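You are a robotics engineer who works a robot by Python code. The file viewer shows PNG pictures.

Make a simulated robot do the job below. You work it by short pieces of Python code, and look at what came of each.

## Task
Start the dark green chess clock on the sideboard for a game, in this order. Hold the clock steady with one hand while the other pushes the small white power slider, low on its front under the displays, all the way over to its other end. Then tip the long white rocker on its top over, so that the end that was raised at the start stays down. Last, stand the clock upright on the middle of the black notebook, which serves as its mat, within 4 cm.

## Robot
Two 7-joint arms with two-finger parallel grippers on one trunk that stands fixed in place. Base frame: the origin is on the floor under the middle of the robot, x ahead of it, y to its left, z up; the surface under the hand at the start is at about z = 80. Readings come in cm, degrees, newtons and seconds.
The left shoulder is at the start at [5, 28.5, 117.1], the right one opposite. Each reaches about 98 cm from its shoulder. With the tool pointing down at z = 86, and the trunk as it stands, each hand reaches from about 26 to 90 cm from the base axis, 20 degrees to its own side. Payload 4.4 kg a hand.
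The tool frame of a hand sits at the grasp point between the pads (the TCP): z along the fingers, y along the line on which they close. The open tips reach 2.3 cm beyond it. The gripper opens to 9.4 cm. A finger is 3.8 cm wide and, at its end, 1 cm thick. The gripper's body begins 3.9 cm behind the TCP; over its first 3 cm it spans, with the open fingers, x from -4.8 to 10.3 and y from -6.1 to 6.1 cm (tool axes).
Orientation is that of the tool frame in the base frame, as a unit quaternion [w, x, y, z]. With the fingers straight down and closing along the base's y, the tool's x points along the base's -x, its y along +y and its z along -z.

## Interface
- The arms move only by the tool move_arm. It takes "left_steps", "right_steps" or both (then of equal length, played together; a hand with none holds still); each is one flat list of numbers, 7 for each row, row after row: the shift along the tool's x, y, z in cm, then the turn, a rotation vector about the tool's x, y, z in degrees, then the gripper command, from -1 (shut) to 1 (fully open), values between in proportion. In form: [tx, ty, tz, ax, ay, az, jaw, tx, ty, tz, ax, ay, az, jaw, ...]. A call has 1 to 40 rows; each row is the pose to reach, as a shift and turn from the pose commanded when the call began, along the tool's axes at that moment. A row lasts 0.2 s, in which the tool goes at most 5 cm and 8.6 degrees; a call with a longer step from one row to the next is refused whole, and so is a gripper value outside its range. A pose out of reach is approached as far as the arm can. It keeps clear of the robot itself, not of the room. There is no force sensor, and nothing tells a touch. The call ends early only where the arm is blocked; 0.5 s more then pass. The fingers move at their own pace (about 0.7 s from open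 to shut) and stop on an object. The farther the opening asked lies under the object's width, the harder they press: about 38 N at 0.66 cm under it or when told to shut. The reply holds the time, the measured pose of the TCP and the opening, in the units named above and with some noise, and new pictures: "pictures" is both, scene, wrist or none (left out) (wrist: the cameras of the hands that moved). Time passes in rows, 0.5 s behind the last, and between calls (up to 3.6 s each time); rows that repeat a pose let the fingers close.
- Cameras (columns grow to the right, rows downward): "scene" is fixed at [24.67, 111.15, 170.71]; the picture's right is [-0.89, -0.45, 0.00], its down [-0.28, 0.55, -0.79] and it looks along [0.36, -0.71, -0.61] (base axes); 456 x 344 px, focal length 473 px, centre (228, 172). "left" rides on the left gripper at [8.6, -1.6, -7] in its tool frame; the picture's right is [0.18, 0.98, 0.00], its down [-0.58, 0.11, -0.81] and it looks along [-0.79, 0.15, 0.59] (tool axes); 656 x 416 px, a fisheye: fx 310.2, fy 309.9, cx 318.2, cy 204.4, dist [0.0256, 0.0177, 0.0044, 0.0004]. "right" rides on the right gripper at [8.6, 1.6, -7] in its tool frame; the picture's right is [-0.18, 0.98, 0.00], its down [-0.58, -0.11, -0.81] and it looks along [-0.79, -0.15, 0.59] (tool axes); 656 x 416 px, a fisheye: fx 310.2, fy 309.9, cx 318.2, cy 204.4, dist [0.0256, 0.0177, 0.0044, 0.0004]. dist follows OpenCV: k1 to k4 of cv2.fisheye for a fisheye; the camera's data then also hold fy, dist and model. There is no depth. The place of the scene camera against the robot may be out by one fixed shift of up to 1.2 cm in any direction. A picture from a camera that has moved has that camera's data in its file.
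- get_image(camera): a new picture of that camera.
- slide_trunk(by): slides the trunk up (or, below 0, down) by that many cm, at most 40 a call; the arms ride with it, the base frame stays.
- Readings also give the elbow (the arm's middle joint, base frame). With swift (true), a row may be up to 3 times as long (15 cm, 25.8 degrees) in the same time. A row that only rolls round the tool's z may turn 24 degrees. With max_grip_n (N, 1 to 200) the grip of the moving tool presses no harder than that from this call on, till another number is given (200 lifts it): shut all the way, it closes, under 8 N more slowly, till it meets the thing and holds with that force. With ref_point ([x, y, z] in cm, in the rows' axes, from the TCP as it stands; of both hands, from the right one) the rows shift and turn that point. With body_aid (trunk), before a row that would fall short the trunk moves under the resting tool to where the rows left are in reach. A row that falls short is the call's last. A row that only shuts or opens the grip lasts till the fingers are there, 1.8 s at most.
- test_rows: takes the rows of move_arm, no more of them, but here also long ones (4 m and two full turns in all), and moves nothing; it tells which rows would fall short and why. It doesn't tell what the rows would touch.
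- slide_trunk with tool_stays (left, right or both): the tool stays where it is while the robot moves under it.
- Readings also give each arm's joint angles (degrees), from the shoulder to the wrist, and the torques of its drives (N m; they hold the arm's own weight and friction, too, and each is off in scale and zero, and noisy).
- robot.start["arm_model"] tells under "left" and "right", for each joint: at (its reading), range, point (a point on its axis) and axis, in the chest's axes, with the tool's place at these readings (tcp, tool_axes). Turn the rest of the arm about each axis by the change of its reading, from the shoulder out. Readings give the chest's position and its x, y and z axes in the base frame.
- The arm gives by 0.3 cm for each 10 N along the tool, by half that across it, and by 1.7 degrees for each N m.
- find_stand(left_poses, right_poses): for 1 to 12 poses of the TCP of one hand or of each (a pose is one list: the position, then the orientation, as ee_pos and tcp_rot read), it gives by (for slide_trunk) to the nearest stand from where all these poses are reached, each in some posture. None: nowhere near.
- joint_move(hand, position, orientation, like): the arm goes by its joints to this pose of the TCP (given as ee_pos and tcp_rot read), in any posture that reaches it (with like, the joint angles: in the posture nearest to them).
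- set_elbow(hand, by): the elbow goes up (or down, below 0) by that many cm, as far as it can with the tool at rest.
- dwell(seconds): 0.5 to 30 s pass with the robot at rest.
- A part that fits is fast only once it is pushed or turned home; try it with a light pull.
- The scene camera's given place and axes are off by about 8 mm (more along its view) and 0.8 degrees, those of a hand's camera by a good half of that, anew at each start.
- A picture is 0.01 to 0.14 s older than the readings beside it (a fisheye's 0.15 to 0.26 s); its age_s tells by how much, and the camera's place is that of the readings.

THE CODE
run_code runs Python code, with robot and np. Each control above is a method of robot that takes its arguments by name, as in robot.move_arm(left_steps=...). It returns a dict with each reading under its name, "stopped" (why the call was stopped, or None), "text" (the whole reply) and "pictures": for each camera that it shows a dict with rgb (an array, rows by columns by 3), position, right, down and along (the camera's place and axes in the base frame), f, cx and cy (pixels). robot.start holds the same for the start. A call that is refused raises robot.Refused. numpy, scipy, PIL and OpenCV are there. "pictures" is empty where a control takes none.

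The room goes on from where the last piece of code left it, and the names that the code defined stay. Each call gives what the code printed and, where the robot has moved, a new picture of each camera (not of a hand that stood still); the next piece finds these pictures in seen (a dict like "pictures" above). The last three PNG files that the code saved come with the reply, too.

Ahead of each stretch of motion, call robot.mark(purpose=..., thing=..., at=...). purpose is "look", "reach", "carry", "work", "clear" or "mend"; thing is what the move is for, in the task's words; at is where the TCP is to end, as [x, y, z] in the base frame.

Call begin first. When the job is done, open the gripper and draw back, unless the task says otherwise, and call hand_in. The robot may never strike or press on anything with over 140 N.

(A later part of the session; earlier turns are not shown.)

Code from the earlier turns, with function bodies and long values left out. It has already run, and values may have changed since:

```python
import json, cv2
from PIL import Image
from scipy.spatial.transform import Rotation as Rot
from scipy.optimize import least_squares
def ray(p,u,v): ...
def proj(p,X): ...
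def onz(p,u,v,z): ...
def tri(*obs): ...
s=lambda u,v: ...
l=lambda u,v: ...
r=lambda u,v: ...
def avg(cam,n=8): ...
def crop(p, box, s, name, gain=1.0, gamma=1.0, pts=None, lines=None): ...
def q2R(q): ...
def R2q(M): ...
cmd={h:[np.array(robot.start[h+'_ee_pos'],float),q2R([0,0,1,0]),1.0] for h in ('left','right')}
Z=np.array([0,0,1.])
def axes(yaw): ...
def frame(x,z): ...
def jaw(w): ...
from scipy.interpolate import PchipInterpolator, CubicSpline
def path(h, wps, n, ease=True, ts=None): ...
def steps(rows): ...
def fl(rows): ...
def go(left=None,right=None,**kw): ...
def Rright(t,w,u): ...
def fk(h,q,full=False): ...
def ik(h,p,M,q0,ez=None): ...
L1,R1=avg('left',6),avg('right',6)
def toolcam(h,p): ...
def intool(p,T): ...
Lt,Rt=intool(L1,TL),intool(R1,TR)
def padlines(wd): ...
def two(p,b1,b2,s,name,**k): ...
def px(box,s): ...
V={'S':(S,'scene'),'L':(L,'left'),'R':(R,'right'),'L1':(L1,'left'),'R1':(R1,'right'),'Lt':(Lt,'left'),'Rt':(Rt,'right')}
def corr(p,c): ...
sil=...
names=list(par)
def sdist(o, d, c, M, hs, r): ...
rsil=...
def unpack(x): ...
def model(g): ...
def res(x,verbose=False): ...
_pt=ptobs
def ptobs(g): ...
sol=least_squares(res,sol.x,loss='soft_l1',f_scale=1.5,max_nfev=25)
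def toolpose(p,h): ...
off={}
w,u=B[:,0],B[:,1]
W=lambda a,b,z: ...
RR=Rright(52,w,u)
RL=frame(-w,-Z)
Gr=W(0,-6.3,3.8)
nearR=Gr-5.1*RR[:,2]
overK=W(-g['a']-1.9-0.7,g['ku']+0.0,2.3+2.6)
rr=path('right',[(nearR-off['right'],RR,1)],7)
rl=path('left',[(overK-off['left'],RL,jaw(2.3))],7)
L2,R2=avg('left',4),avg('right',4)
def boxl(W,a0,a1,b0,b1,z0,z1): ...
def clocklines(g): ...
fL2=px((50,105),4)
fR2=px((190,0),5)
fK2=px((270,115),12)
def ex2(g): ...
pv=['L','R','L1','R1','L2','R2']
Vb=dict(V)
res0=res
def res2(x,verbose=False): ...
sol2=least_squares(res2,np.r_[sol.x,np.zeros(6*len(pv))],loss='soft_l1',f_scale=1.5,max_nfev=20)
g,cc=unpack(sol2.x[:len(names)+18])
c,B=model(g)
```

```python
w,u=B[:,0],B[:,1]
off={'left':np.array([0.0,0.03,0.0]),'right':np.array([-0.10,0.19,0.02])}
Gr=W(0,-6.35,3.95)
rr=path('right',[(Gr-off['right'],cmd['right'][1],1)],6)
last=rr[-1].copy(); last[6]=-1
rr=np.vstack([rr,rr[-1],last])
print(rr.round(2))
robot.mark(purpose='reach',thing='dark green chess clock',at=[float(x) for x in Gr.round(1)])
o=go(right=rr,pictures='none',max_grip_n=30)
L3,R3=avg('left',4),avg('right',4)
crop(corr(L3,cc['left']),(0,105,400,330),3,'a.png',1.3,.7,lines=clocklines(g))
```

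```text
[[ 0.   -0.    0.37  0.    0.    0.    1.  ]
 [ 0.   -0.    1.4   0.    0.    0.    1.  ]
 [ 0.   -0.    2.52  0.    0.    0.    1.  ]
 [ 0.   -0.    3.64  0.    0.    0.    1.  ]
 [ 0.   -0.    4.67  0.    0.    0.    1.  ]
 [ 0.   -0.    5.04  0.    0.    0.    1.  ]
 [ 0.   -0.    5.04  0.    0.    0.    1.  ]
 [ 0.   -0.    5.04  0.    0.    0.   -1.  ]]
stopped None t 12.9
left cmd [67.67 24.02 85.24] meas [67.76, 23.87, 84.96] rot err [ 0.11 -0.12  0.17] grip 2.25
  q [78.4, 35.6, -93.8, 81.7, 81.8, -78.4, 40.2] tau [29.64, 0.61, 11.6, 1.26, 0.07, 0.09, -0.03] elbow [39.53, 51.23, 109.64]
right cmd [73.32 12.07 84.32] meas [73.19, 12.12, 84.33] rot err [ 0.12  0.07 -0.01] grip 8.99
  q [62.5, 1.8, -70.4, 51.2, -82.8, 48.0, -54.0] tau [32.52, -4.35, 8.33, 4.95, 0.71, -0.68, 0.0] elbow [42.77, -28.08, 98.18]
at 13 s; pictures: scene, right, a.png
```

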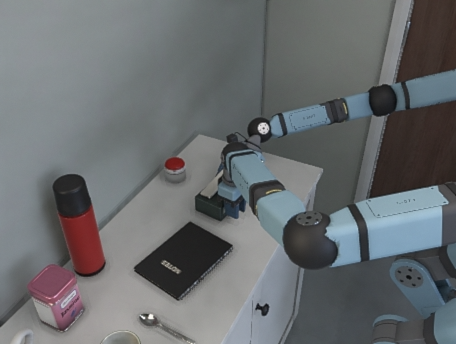

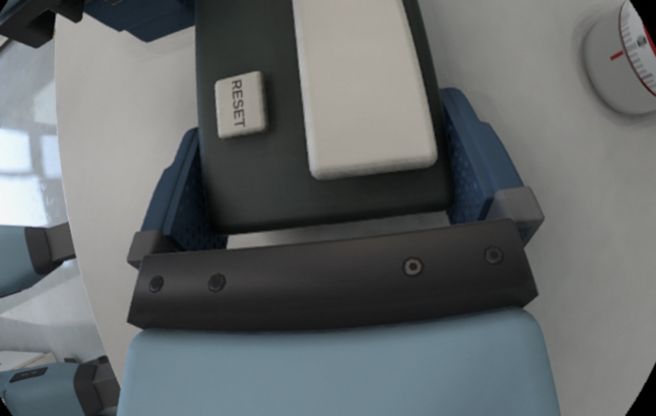

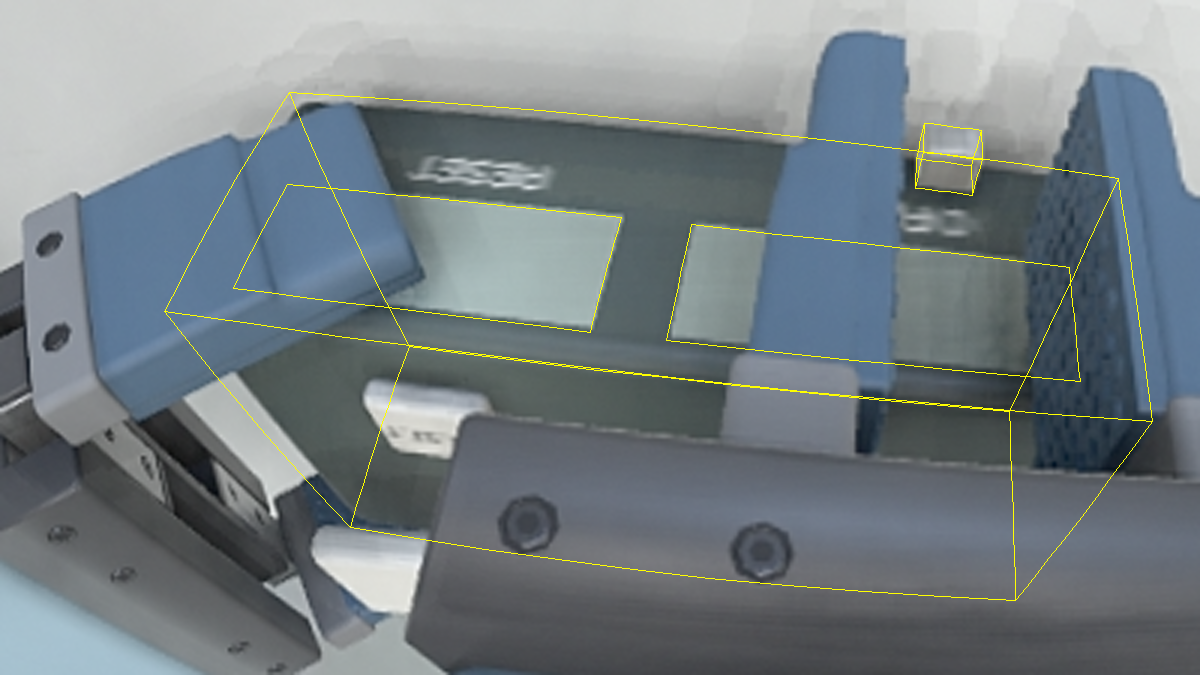

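```python
atK=W(-g['a']-1.9-0.25,4.5,2.3+0.27)
mid=W(-g['a']-1.9-0.32,4.58,3.6)
rl=path('left',[(mid-off['left'],RL,cmd['left'][2]),(atK-off['left'],RL,cmd['left'][2])],5)
print(rl.round(2))
robot.mark(purpose='reach',thing='small white power slider',at=[float(x) for x in atK.round(1)])
o=go(left=rl,pictures='none')
L4,R4=avg('left',4),avg('right',4)
crop(corr(L4,cc['left']),(30,105,430,300),3,'a.png',1.3,.7,lines=clocklines(g))
crop(L4,(270,105,390,225),10,'b.png',1.5,.7)
crop(R4,(60,0,260,100),6,'c.png',1.5,.7)
P,M=toolpose(L4,'left'); print((B.T@(P-c)).round(2),(P-cmd['left'][0]).round(2))
```

```text
[[-0.09 -0.01  0.24  0.    0.   -0.   -0.51]
 [-0.28 -0.04  0.82  0.    0.   -0.   -0.51]
 [-0.37 -0.08  1.43  0.    0.   -0.   -0.51]
 [-0.42 -0.13  2.03  0.    0.   -0.   -0.51]
 [-0.43 -0.15  2.28  0.    0.   -0.   -0.51]]
stopped None t 14.2
left cmd [68.08 23.82 82.96] meas [68.02, 23.79, 82.85] rot err [ 0.11 -0.12  0.17] grip 2.25
  q [76.7, 34.4, -93.9, 79.5, 80.9, -76.9, 39.4] tau [29.98, 1.34, 11.41, 1.73, 0.01, 0.18, 0.02] elbow [39.92, 50.75, 108.33]
right cmd [73.32 12.07 84.32] meas [73.2, 12.11, 84.34] rot err [-0.07  0.04  0.06] grip 8.99
  q [62.5, 1.8, -70.4, 51.2, -82.8, 48.0, -54.0] tau [32.81, -5.56, 7.91, 4.73, 0.19, -0.46, 0.05] elbow [42.77, -28.08, 98.18]
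[-6.55  4.54  2.66] [0.02 0.07 0.09]
at 14 s; pictures: scene, left, a.png, b.png, c.png
```

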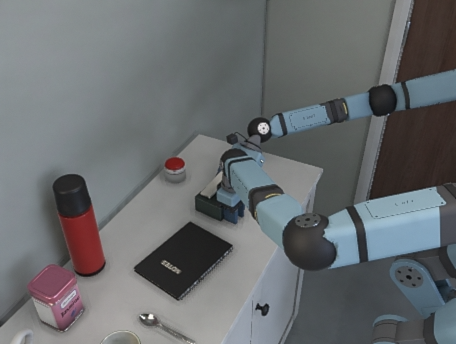

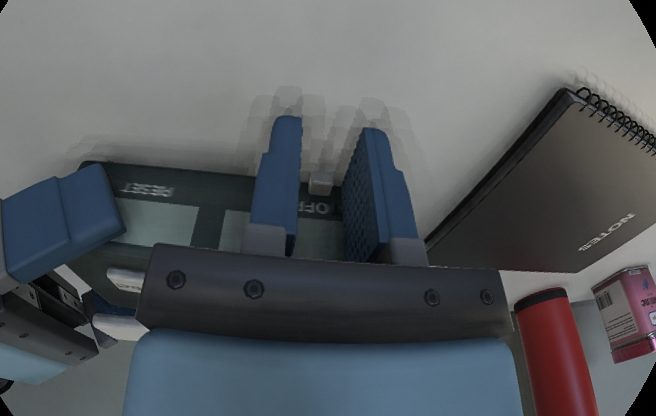

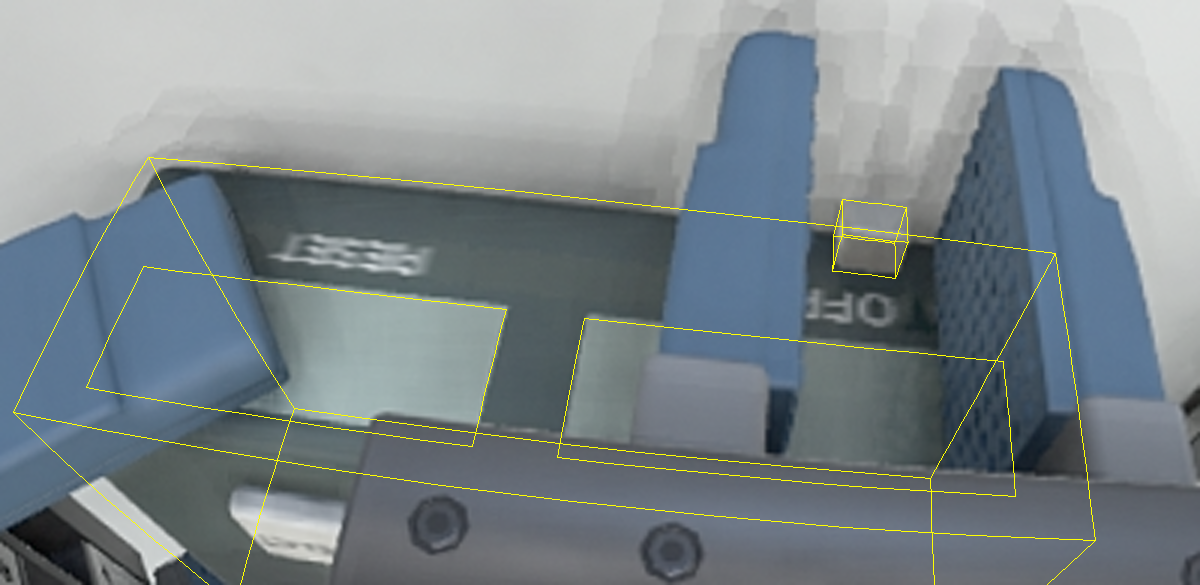

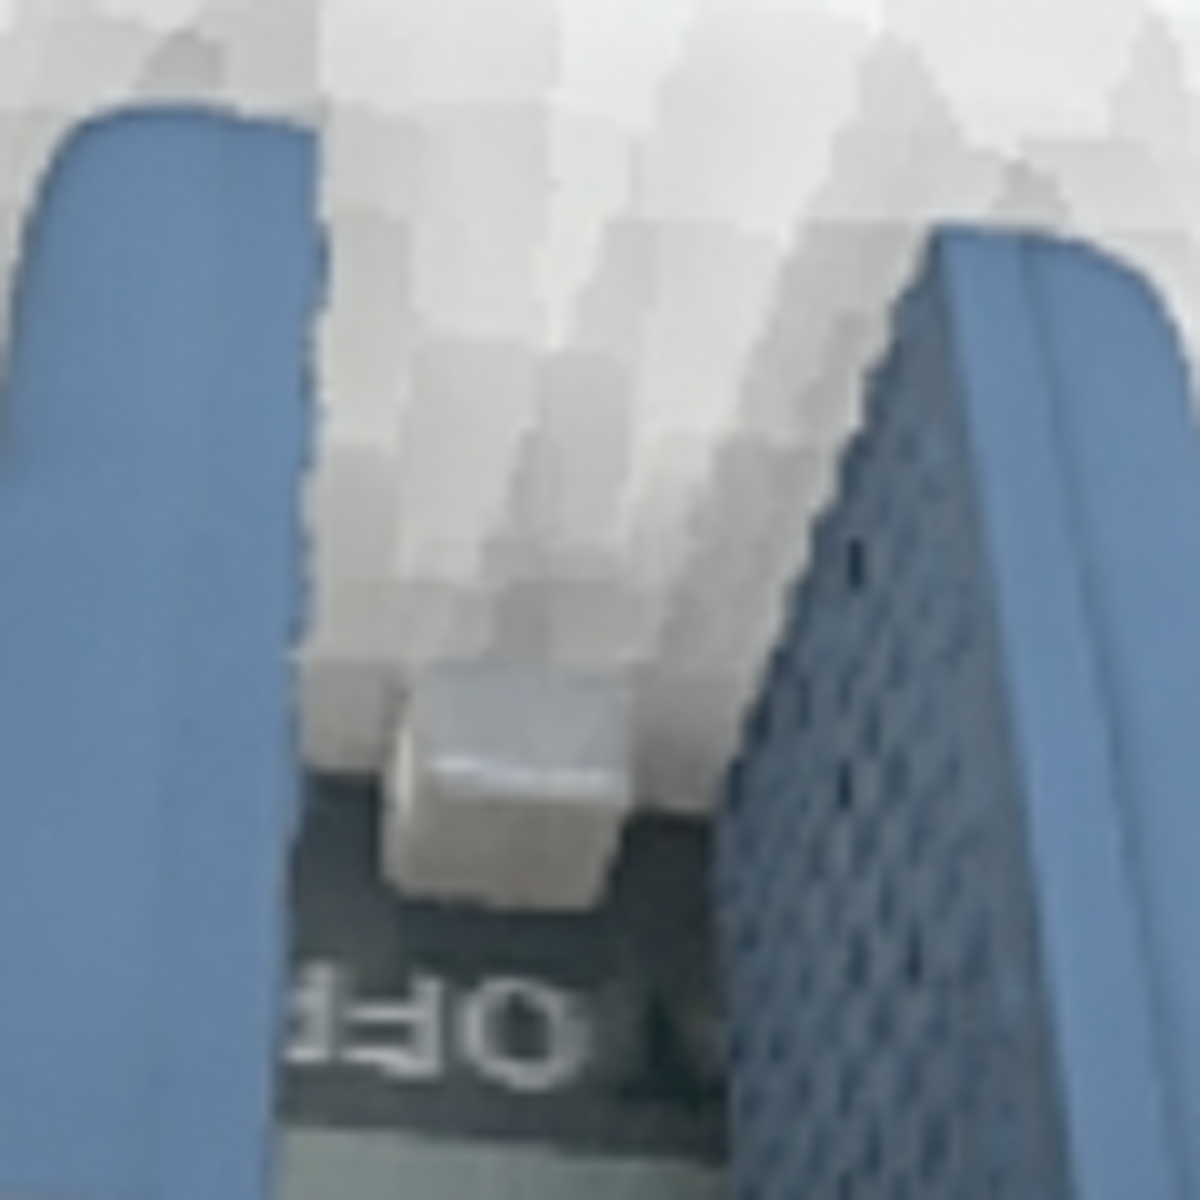

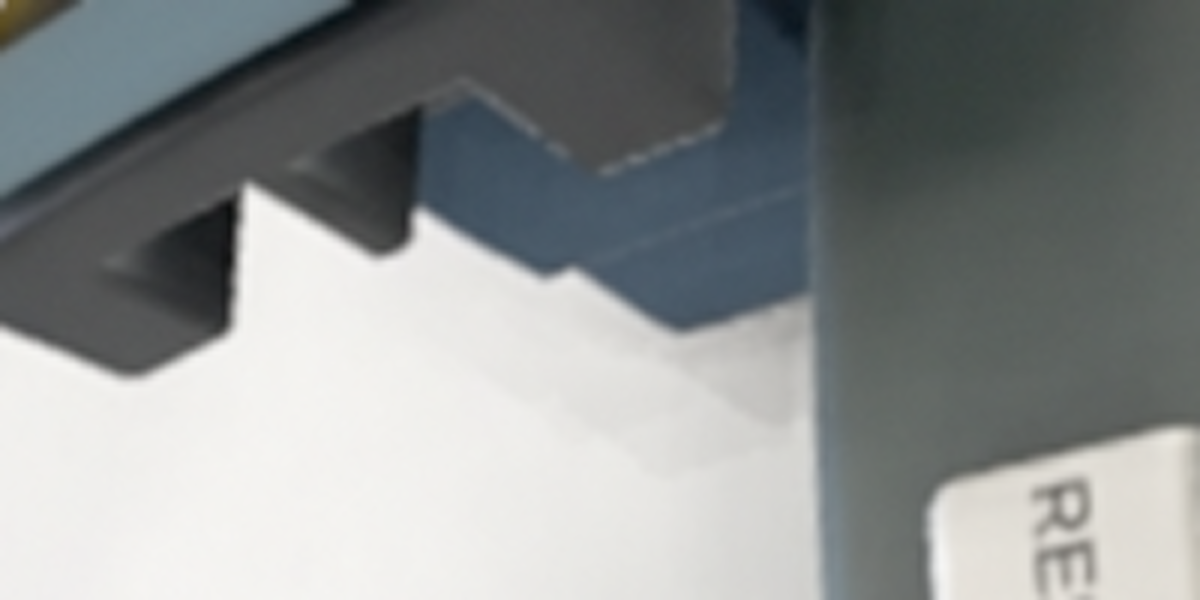

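```python
endK=W(-g['a']-1.9-0.25,1.5,2.3+0.20)
rl=path('left',[(endK-off['left'],RL,cmd['left'][2])],9)
robot.mark(purpose='work',thing='small white power slider',at=[float(x) for x in endK.round(1)])
o=go(left=rl,pictures='none')
L5,R5=avg('left',4),avg('right',4)
crop(corr(L5,cc['left']),(60,105,460,300),3,'a.png',1.3,.7,lines=clocklines(g))
crop(L5,(270,125,390,245),10,'b.png',1.5,.7)
crop(R5,(60,0,560,260),2,'c.png',1.5,.7)
P,M=toolpose(L5,'left'); print((B.T@(P-c)).round(2),(P-cmd['left'][0]).round(2))
```

```text
stopped None t 16.5
left cmd [67.7  20.84 82.89] meas [67.78, 21.22, 82.87] rot err [0.46 0.09 0.29] grip 2.41
  q [76.5, 31.9, -94.3, 79.1, 80.5, -77.1, 42.0] tau [29.95, -5.91, 12.18, 5.57, 1.13, 1.37, -0.11] elbow [40.68, 49.19, 108.36]
right cmd [73.32 12.07 84.32] meas [73.25, 11.75, 84.47] rot err [-0.07  0.05  0.42] grip 8.99
  q [62.2, 1.9, -70.1, 50.8, -82.3, 48.5, -55.3] tau [33.06, -9.06, 7.29, 8.07, 1.14, -1.14, 0.17] elbow [42.5, -27.94, 98.36]
[-6.6   1.85  2.59] [0.01 0.38 0.09]
at 16 s; pictures: scene, right, left, a.png, b.png, c.png
```

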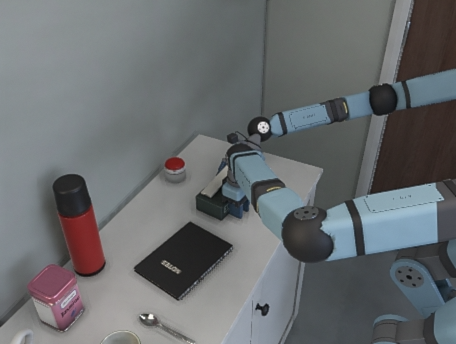

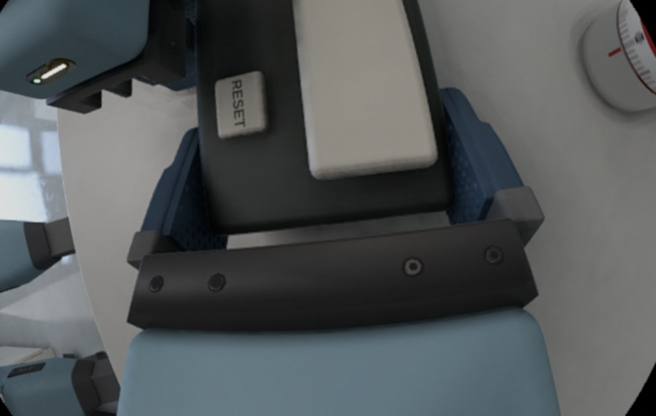

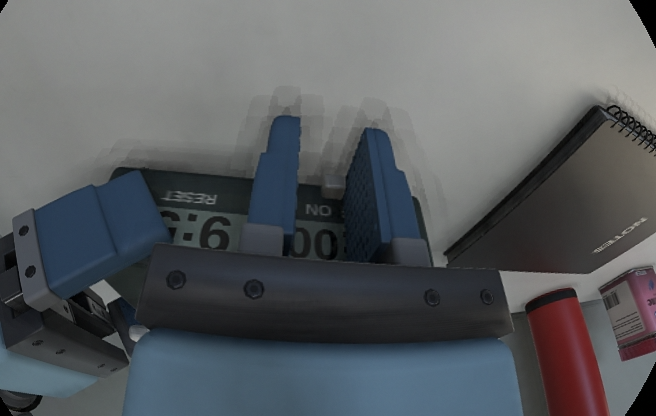

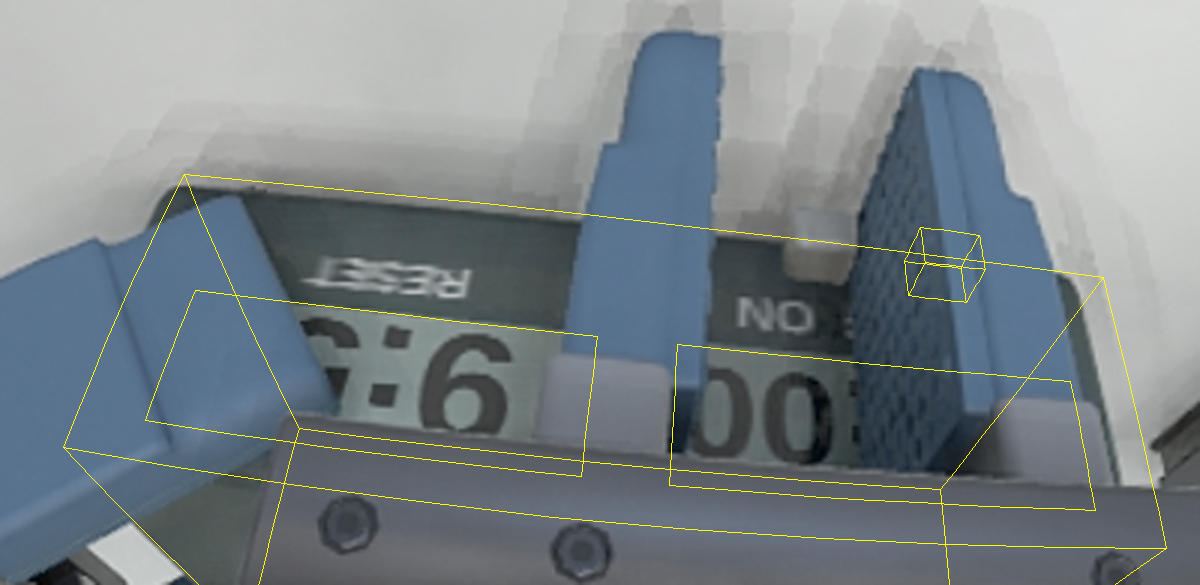

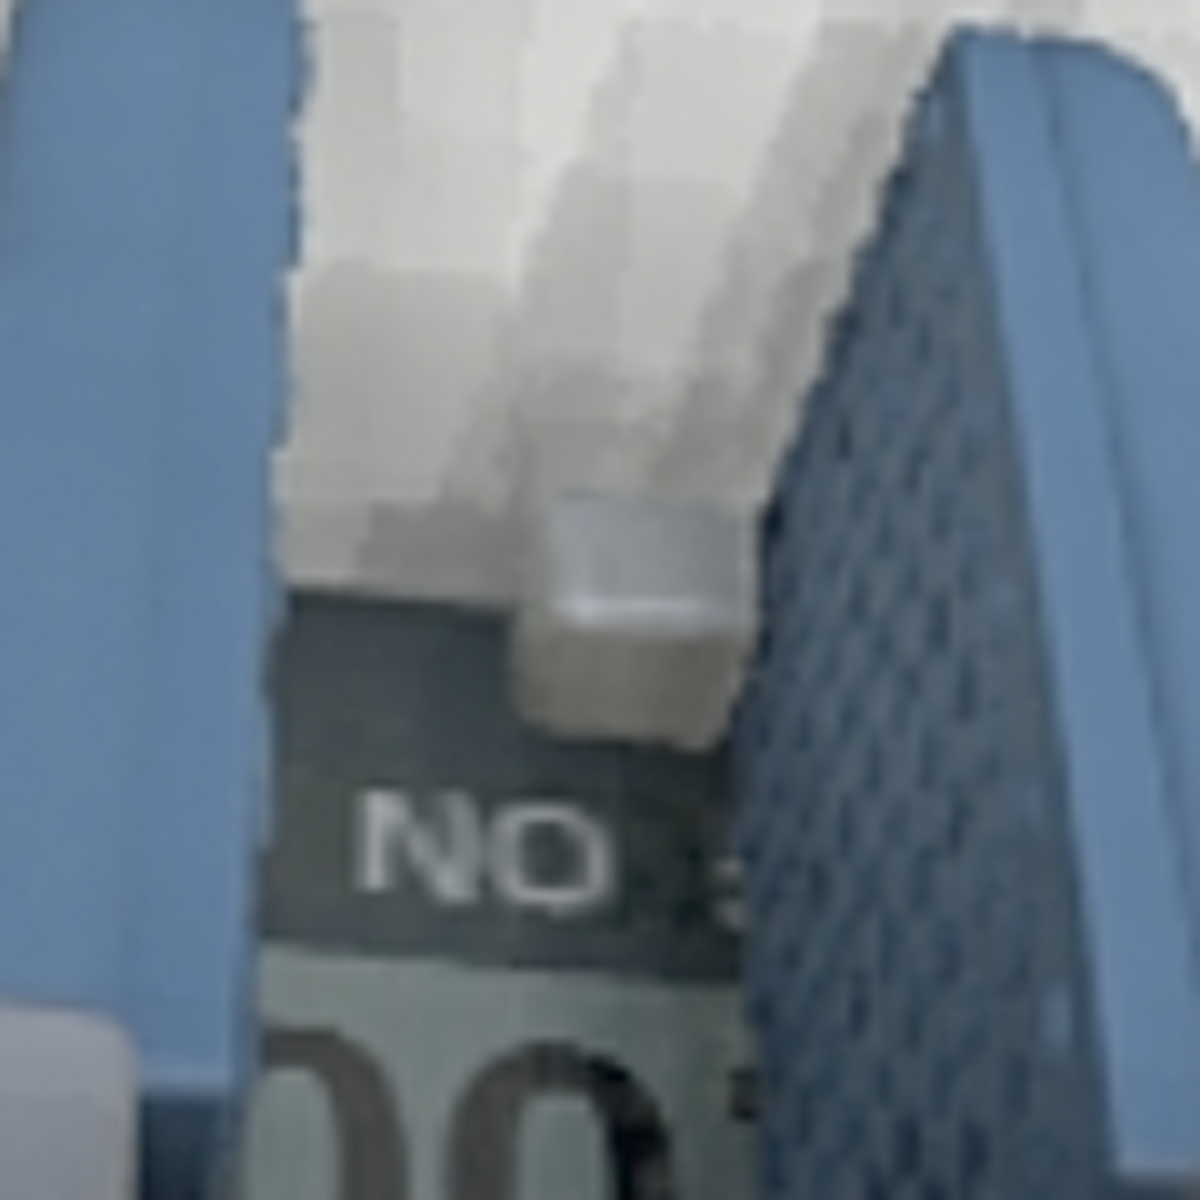

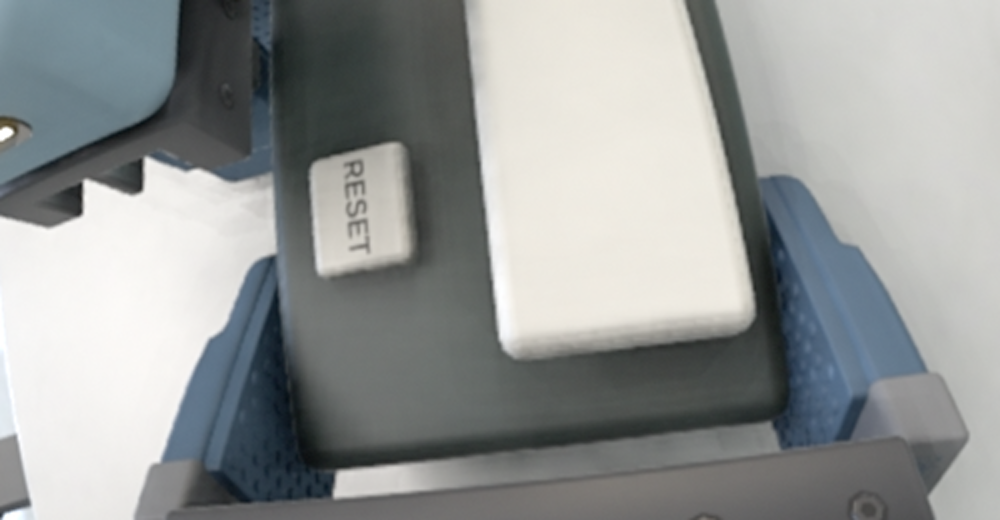

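```python
def rect(p,gg,name=None,u0=-0.5,u1=6.5,du=0):
    c_,B_=model(gg); us=np.arange(u1,u0,-0.008); zs=np.arange(3.2,-1.2,-0.008)
    UU,ZZ=np.meshgrid(us,zs); X=c_+(-gg['a'])*B_[:,0]+(UU[...,None]+du)*B_[:,1]+ZZ[...,None]*Z
    d=X-p['position']; x,y,z=d@p['right'],d@p['down'],d@p['along']; r=np.hypot(x,y); t=np.arctan2(r,z); k=p['dist']
    td=t*(1+k[0]*t**2+k[1]*t**4+k[2]*t**6+k[3]*t**8)
    a=cv2.remap(np.float32(p['rgb']),np.float32(p['cx']+p['f']*td*x/r),np.float32(p['cy']+p['fy']*td*y/r),cv2.INTER_CUBIC)
    a=np.ascontiguousarray(np.clip(255*(np.clip(a,0,255)/255*1.5)**.7,0,255).astype(np.uint8))
    for uu in range(0,7):
        xx=int((u1-uu)/.008); cv2.line(a,(xx,0),(xx,a.shape[0]),(255,255,0),1); cv2.putText(a,str(uu),(xx+3,15),0,.5,(255,0,0))
    return a
Image.fromarray(np.vstack([rect(corr(p,cc['left']),g,du=du)[60:460] for p,du in ((L1,0),(L4,0),(L5,-0.36))])).save('a.png')
```

```text
at 16 s; pictures: a.png
```

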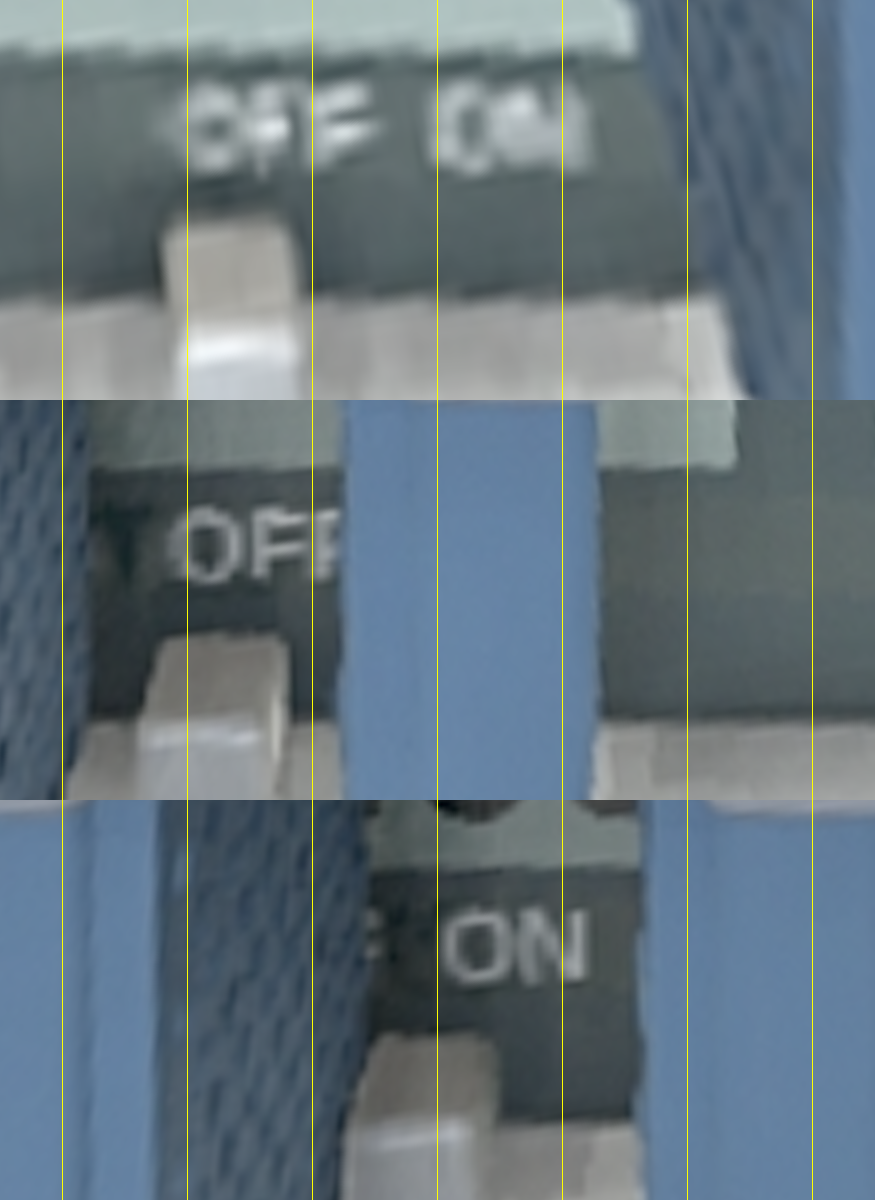

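```python
endK=W(-g['a']-1.9-0.25,1.0,2.3+0.20)
rl=path('left',[(endK-off['left'],RL,cmd['left'][2])],3)
robot.mark(purpose='work',thing='small white power slider',at=[float(x) for x in endK.round(1)])
o=go(left=rl,pictures='none')
L6,R6=avg('left',4),avg('right',4)
for p,h in ((R3,'right'),(R5,'right'),(R6,'right'),(L5,'left'),(L6,'left')):
    P,M=toolpose(p,h); print(h,(B.T@(P-c)).round(2))
du=(B.T@(toolpose(R6,'right')[0]-toolpose(R3,'right')[0]))[1]
Image.fromarray(np.vstack([rect(corr(p,cc['left']),g,du=du_)[60:460] for p,du_ in ((L5,-0.36),(L6,du))])).save('a.png')
```

```text
stopped None t 17.3
left cmd [67.64 20.34 82.89] meas [67.67, 20.93, 82.91] rot err [ 0.69 -0.04  0.63] grip 2.46
  q [76.5, 31.6, -94.3, 79.2, 80.1, -77.3, 42.6] tau [28.62, -11.48, 13.5, 6.88, 1.89, 2.04, -0.18] elbow [40.87, 48.78, 108.58]
right cmd [73.32 12.07 84.32] meas [73.26, 11.4, 84.3] rot err [-0.1   0.02  0.86] grip 8.99
  q [62.3, 2.0, -70.0, 50.7, -82.1, 49.0, -55.8] tau [32.76, -12.81, 6.52, 8.53, 1.23, -1.5, 0.36] elbow [42.51, -27.96, 98.17]
right [ 0.07 -6.43  4.03]
right [ 0.38 -6.72  3.97]
right [ 0.26 -6.91  4.09]
left [-6.6   1.85  2.59]
left [-6.56  1.62  2.58]
at 17 s; pictures: scene, a.png
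```

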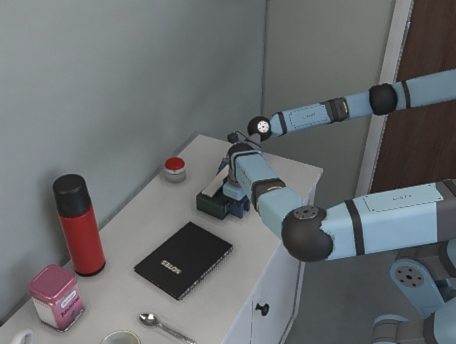

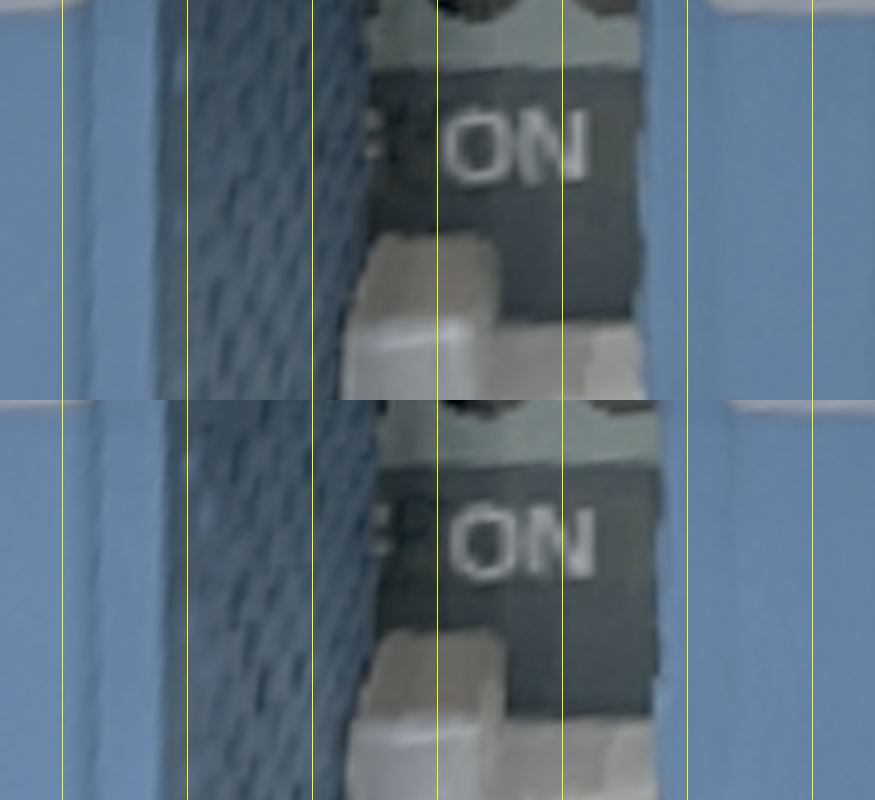

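```python
def keyed(h,keys,n):
    # keys: (row, pos, R, jaw); eased at both ends
    p0,R0,j0=cmd[h]
    T=[-1,0]; K=[np.r_[0,0,0,0,0,0,j0]]*2
    for t,p,M,j in keys:
        T.append(t); K.append(np.r_[R0.T@(np.array(p)-p0),np.degrees(Rot.from_matrix(R0.T@M).as_rotvec()),j])
    T.append(max(T[-1],n)+1); K.append(K[-1])
    rows=PchipInterpolator(T,np.array(K))(np.arange(1,n+1)); rows[:,6]=np.clip(rows[:,6],-1,1)
    return rows
def turn(M,deg): return Rot.from_rotvec(Z*np.radians(deg)).as_matrix()@M
jl=cmd['left'][2]; RG=frame(u,-Z); oL=off['left']; oR=off['right']; RR=cmd['right'][1]
hoverL=W(0,7.0,11.5)
rl=keyed('left',[(2,W(-6.6,2.55,2.65)-oL,RL,jl),(4,W(-7.2,2.7,5.0)-oL,RL,jl),(6,W(-7.2,4.2,8.6)-oL,turn(RL,-3),jl),
                 (9,W(-5.8,6.0,11.0)-oL,turn(RL,-24),0.1),(15,W(-1.3,7.0,11.5)-oL,turn(RL,-72),1),(19,hoverL-oL,RG,1)],19)
p0=cmd['right'][0].copy()
overR=W(g['rw']+0.05,-6.0,11.1)
rr=keyed('right',[(5,p0,RR,-1),(6,p0,RR,1),(8,p0,RR,1),(12,W(0.05,-6.5,10.0)-oR,RR,1),(13,W(0.3,-6.4,11.0)-oR,RR,.6),(14,W(.7,-6.3,11.4)-oR,RR,0),(16,W(1.5,-6.05,11.4)-oR,RR,-1),(18,overR-oR,RR,-1)],19)
print(steps(rl),steps(rr)); print(robot.test_rows(left_steps=fl(rl),right_steps=fl(rr))['text'])
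print(rl.round(1)); print(rr.round(1))
```

```text
(np.float64(1.97), np.float64(8.79)) (np.float64(2.01), np.float64(0.0))
every row is in reach
[[ 0.   0.7 -0.   0.   0.  -0.  -0.5]
 [ 0.   1.6 -0.2  0.   0.  -0.  -0.5]
 [ 0.3  1.6 -1.   0.   0.  -0.  -0.5]
 [ 0.6  1.7 -2.5  0.   0.  -0.  -0.5]
 [ 0.6  2.3 -4.4  0.   0.   0.9 -0.5]
 [ 0.6  3.2 -6.1  0.   0.   3.  -0.5]
 [ 0.4  3.9 -7.2  0.   0.   7.9 -0.4]
 [-0.2  4.6 -8.1  0.   0.  15.8 -0.1]
 [-0.8  5.  -8.5  0.   0.  24.   0.1]
 [-1.4  5.3 -8.7  0.   0.  31.9  0.3]
 [-2.2  5.5 -8.8  0.   0.  40.5  0.5]
 [-3.1  5.7 -8.9  0.   0.  49.3  0.7]
 [-4.   5.9 -8.9  0.   0.  57.8  0.8]
 [-4.7  6.  -9.   0.   0.  65.5  1. ]
 [-5.3  6.  -9.   0.   0.  72.   1. ]
 [-5.7  6.  -9.   0.   0.  78.   1. ]
 [-6.1  6.  -9.   0.   0.  83.9  1. ]
 [-6.5  6.  -9.   0.   0.  88.3  1. ]
 [-6.6  6.  -9.   0.   0.  90.1  1. ]]
[[ 0.   0.   0.   0.   0.   0.  -1. ]
 [ 0.   0.   0.   0.   0.   0.  -1. ]
 [ 0.   0.   0.   0.   0.   0.  -1. ]
 [ 0.   0.   0.   0.   0.   0.  -1. ]
 [ 0.   0.   0.   0.   0.   0.  -1. ]
 [ 0.   0.   0.   0.   0.   0.   1. ]
 [ 0.   0.   0.   0.   0.   0.   1. ]
 [ 0.   0.   0.   0.   0.   0.   1. ]
 [ 0.6  0.  -0.5  0.   0.   0.   1. ]
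 [ 1.9  0.  -1.6  0.   0.   0.   1. ]
 [ 3.4  0.  -2.9  0.   0.   0.   1. ]
 [ 4.7  0.  -3.8  0.   0.   0.   1. ]
 [ 5.5  0.3 -4.4  0.   0.   0.   0.6]
 [ 5.9  0.7 -4.5  0.   0.   0.   0. ]
 [ 6.   1.2 -4.5  0.   0.   0.  -0.6]
 [ 6.1  1.5 -4.4  0.   0.   0.  -1. ]
 [ 6.   1.6 -4.2  0.   0.   0.  -1. ]
 [ 5.8  1.7 -4.1  0.   0.   0.  -1. ]
 [ 5.8  1.7 -4.1  0.   0.   0.  -1. ]]
at 17 s; pictures: scene
```

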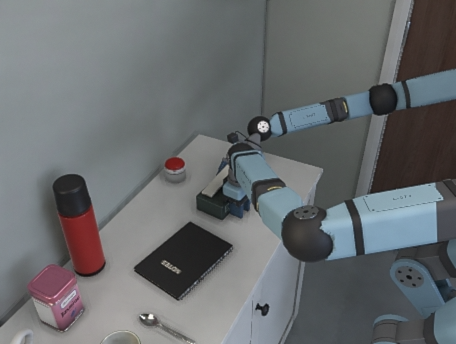

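```python
rl=keyed('left',[(2,W(-6.6,2.55,2.65)-oL,RL,jl),(4,W(-7.2,2.7,5.0)-oL,RL,jl),(6,W(-7.2,4.2,8.6)-oL,turn(RL,-3),jl),
                 (9,W(-5.8,6.2,11.0)-oL,turn(RL,-24),0.1),(16,W(-0.9,7.0,11.5)-oL,turn(RL,-78),1),(19,hoverL-oL,RG,1)],19)
print(steps(rl))
robot.mark(purpose='reach',thing='long white rocker',at=[float(x) for x in overR.round(1)])
o=go(left=rl,right=rr,pictures='none')
L7,R7=avg('left',4),avg('right',4)
def rockl(g,sg=1):
    c_,B_=model(g); Br=B_@Rot.from_rotvec([-sg*np.radians(g['rang']),0,0]).as_matrix(); c0=c_+B_@[g['rw'],0,g['H']+g['rz']]
    return boxl(lambda a,b,z:c0+Br@np.array([a,b,z]),-g['ra'],g['ra'],-g['rb'],g['rb'],-g['rt'],g['rt'])
crop(corr(L7,cc['left']),(170,40,490,290),4,'a.png',1.3,.7,lines=clocklines(g)+rockl(g))
crop(corr(R7,cc['right']),(170,0,490,250),4,'b.png',1.3,.7,lines=clocklines(g)+rockl(g))
for p,h in ((R7,'right'),(L7,'left')):
    P,M=toolpose(p,h); print(h,(B.T@(P-c)).round(2))
```

```text
(np.float64(1.97), np.float64(8.59))
stopped None t 21.5
left cmd [74.91 25.47 91.89] meas [74.81, 25.59, 91.98] rot err [-0.25 -0.07 -0.15] grip 9.29
  q [84.3, 30.4, -92.2, 67.4, 87.5, -83.2, -60.2] tau [32.6, 0.08, 11.04, 0.28, 0.1, 0.16, -0.09] elbow [42.25, 48.07, 112.75]
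right cmd [75.06 12.2  91.47] meas [75.04, 12.28, 91.51] rot err [-0.13  0.12  0.1 ] grip 3.0
  q [68.4, 1.7, -69.5, 51.7, -82.0, 52.1, -49.7] tau [33.03, -2.88, 8.84, 4.81, 0.51, -0.5, -0.01] elbow [44.33, -27.87, 101.79]
right [ 1.85 -6.04 11.15]
left [-0.03  7.05 11.49]
at 22 s; pictures: scene, right, left, a.png, b.png
```

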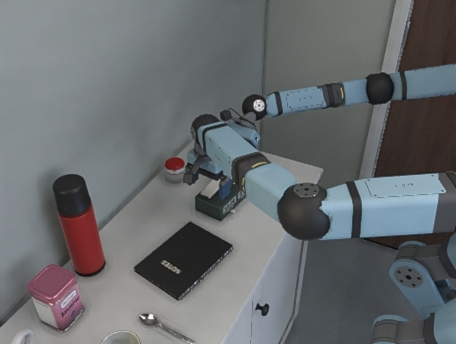

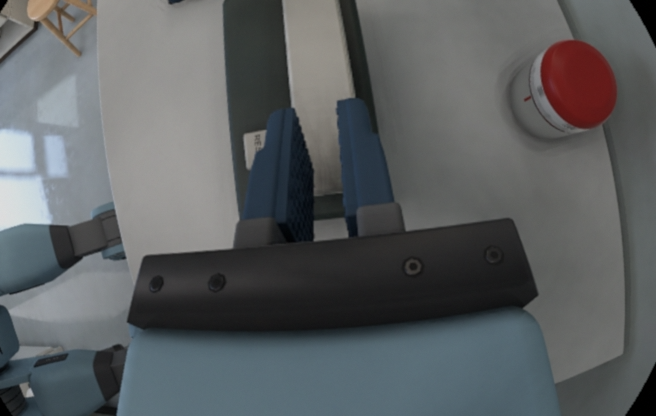

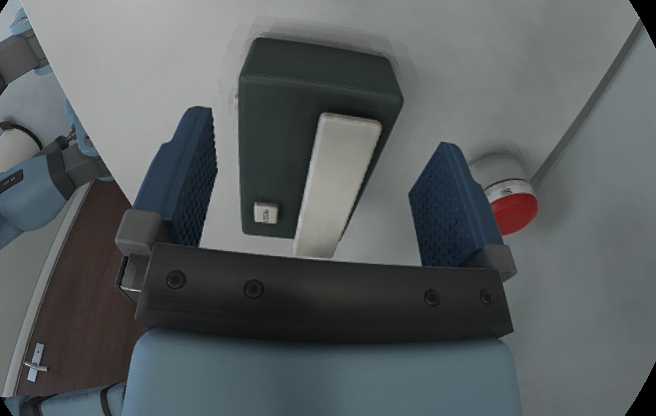

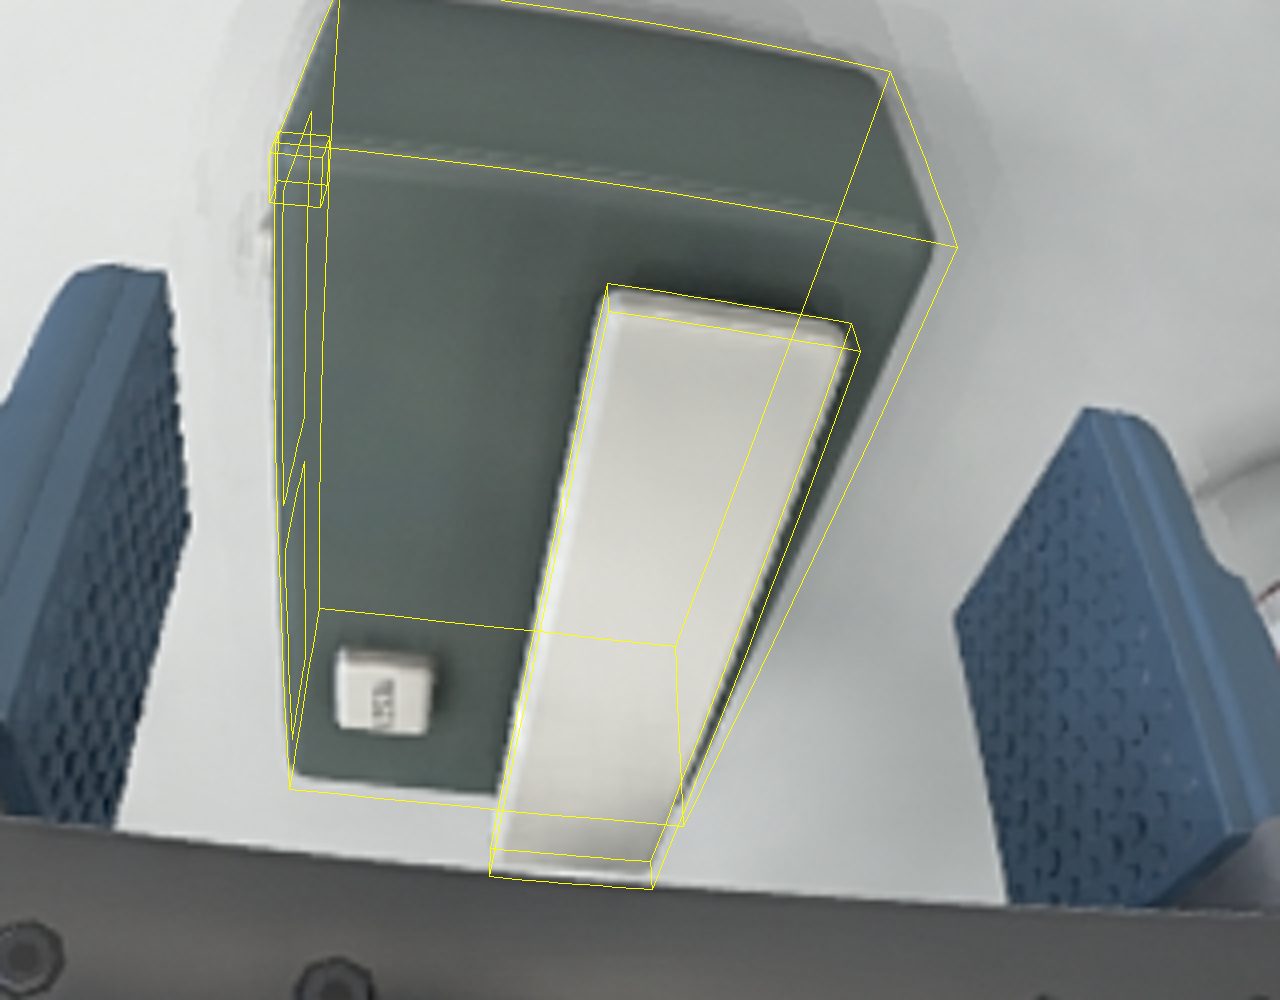

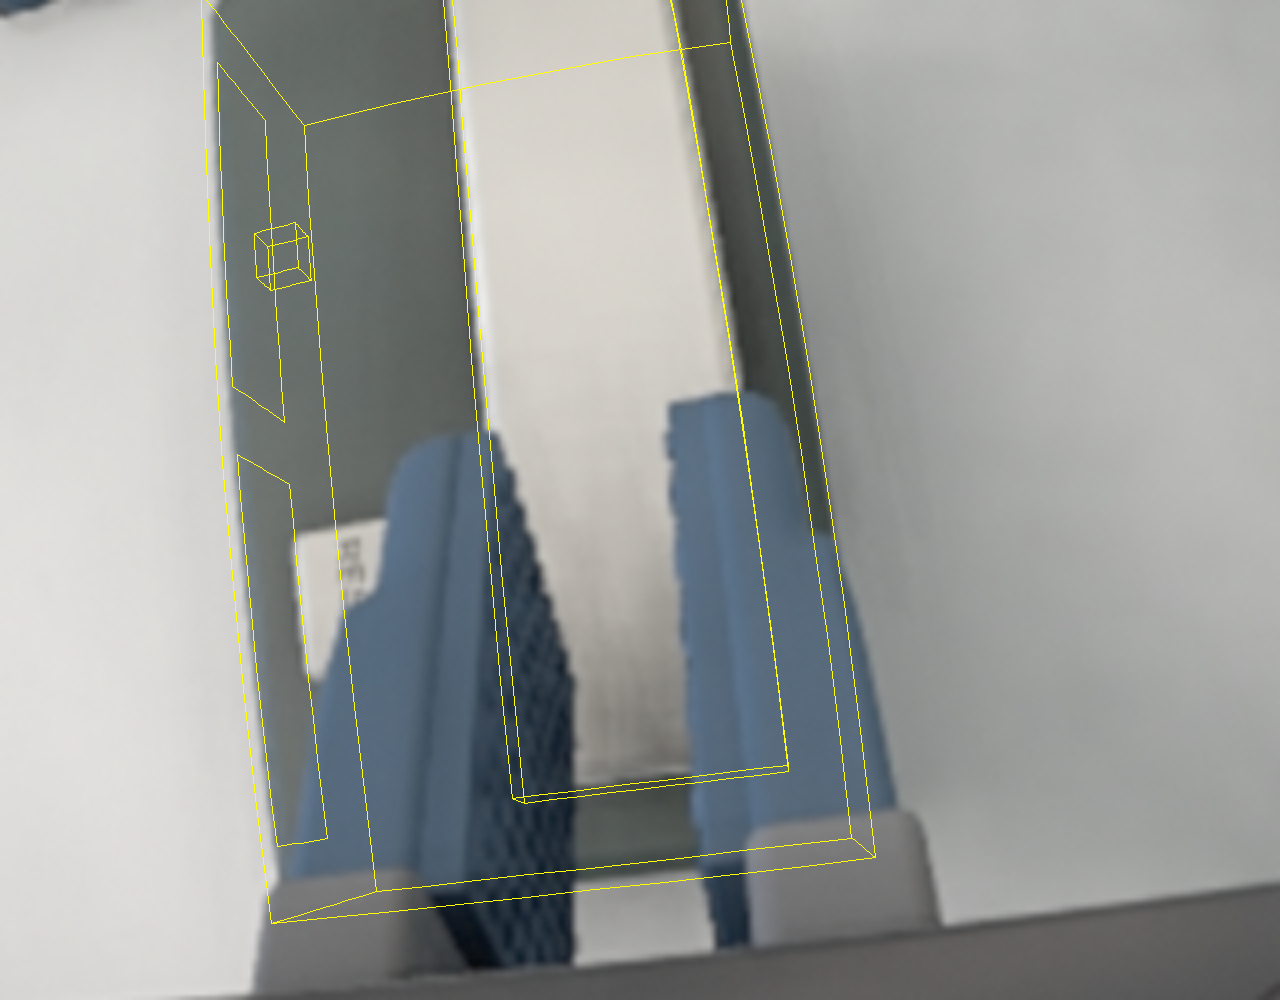

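```python
q=robot.get_image(camera='right'); print(q['text']); print([k for k in q])
crop(q['pictures']['right'],(170,0,490,250),3,'a.png',1.3,.7)
```

```text
taken
['stopped', 'text', 'taken', 'pictures']
at 22 s; pictures: a.png
```

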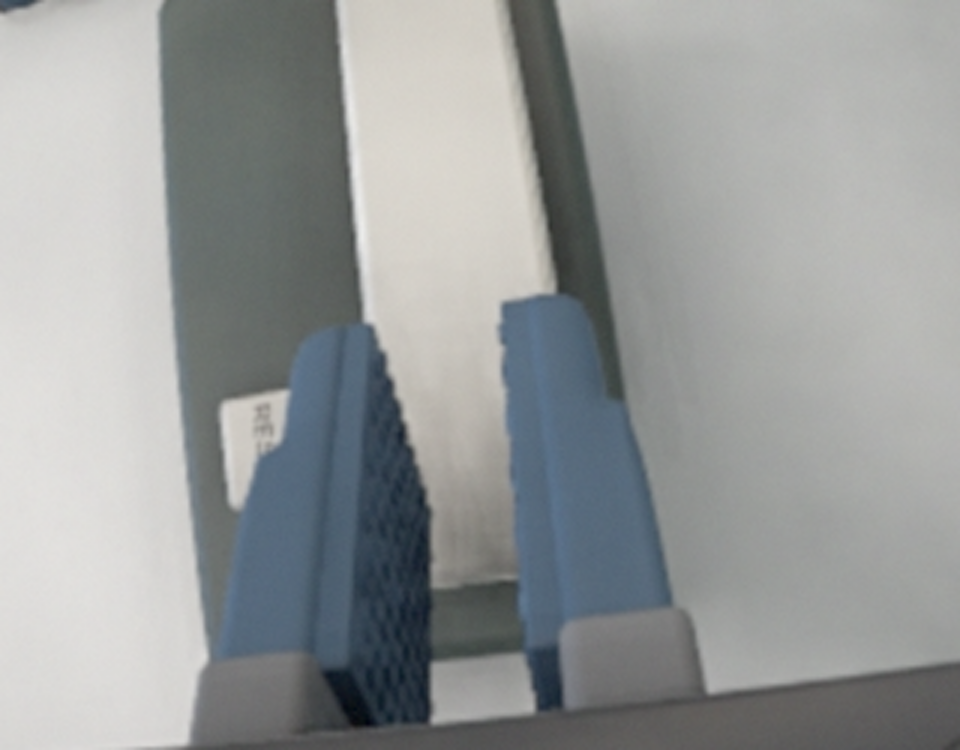

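```python
pressR=W(g['rw'],-5.95,8.88)
rr=keyed('right',[(2,W(g['rw'],-6.0,10.8)-oR,RR,-1),(7,pressR-oR,RR,-1)],7)
print(rr.round(2))
robot.mark(purpose='work',thing='long white rocker',at=[float(x) for x in pressR.round(1)])
o=go(right=rr,pictures='none',max_grip_n=200)
L8,R8=avg('left',4),avg('right',4)
crop(corr(L8,cc['left']),(170,40,490,290),4,'a.png',1.3,.7,lines=clocklines(g)+rockl(g,-1))
for p,h in ((R8,'right'),(L8,'left')):
    P,M=toolpose(p,h); print(h,(B.T@(P-c)).round(2))
```

```text
[[-0.08 -0.02  0.06  0.    0.    0.   -1.  ]
 [-0.24 -0.05  0.18  0.    0.    0.   -1.  ]
 [-0.49 -0.05  0.39  0.    0.    0.   -1.  ]
 [-0.87 -0.05  0.71  0.    0.    0.   -1.  ]
 [-1.27 -0.05  1.04  0.    0.    0.   -1.  ]
 [-1.59 -0.05  1.3   0.    0.    0.   -1.  ]
 [-1.72 -0.05  1.41  0.    0.    0.   -1.  ]]
stopped None t 23.6
left cmd [74.91 25.47 91.89] meas [74.78, 25.58, 92.02] rot err [-0.26 -0.23 -0.15] grip 9.29
  q [84.3, 30.4, -92.2, 67.4, 87.5, -83.2, -60.1] tau [31.97, -0.45, 10.81, 0.45, 0.03, 0.15, -0.01] elbow [42.25, 48.07, 112.75]
right cmd [75.02 12.25 89.25] meas [74.84, 12.28, 89.47] rot err [-0.17  0.16  0.03] grip 0.0
  q [67.0, 1.2, -69.6, 50.5, -81.9, 51.2, -51.6] tau [30.22, -1.97, 7.19, 2.87, 0.33, -0.2, -0.11] elbow [44.16, -27.78, 100.87]
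right [ 1.83 -6.11  9.2 ]
left [-0.06  7.04 11.54]
at 24 s; pictures: scene, right, a.png
```

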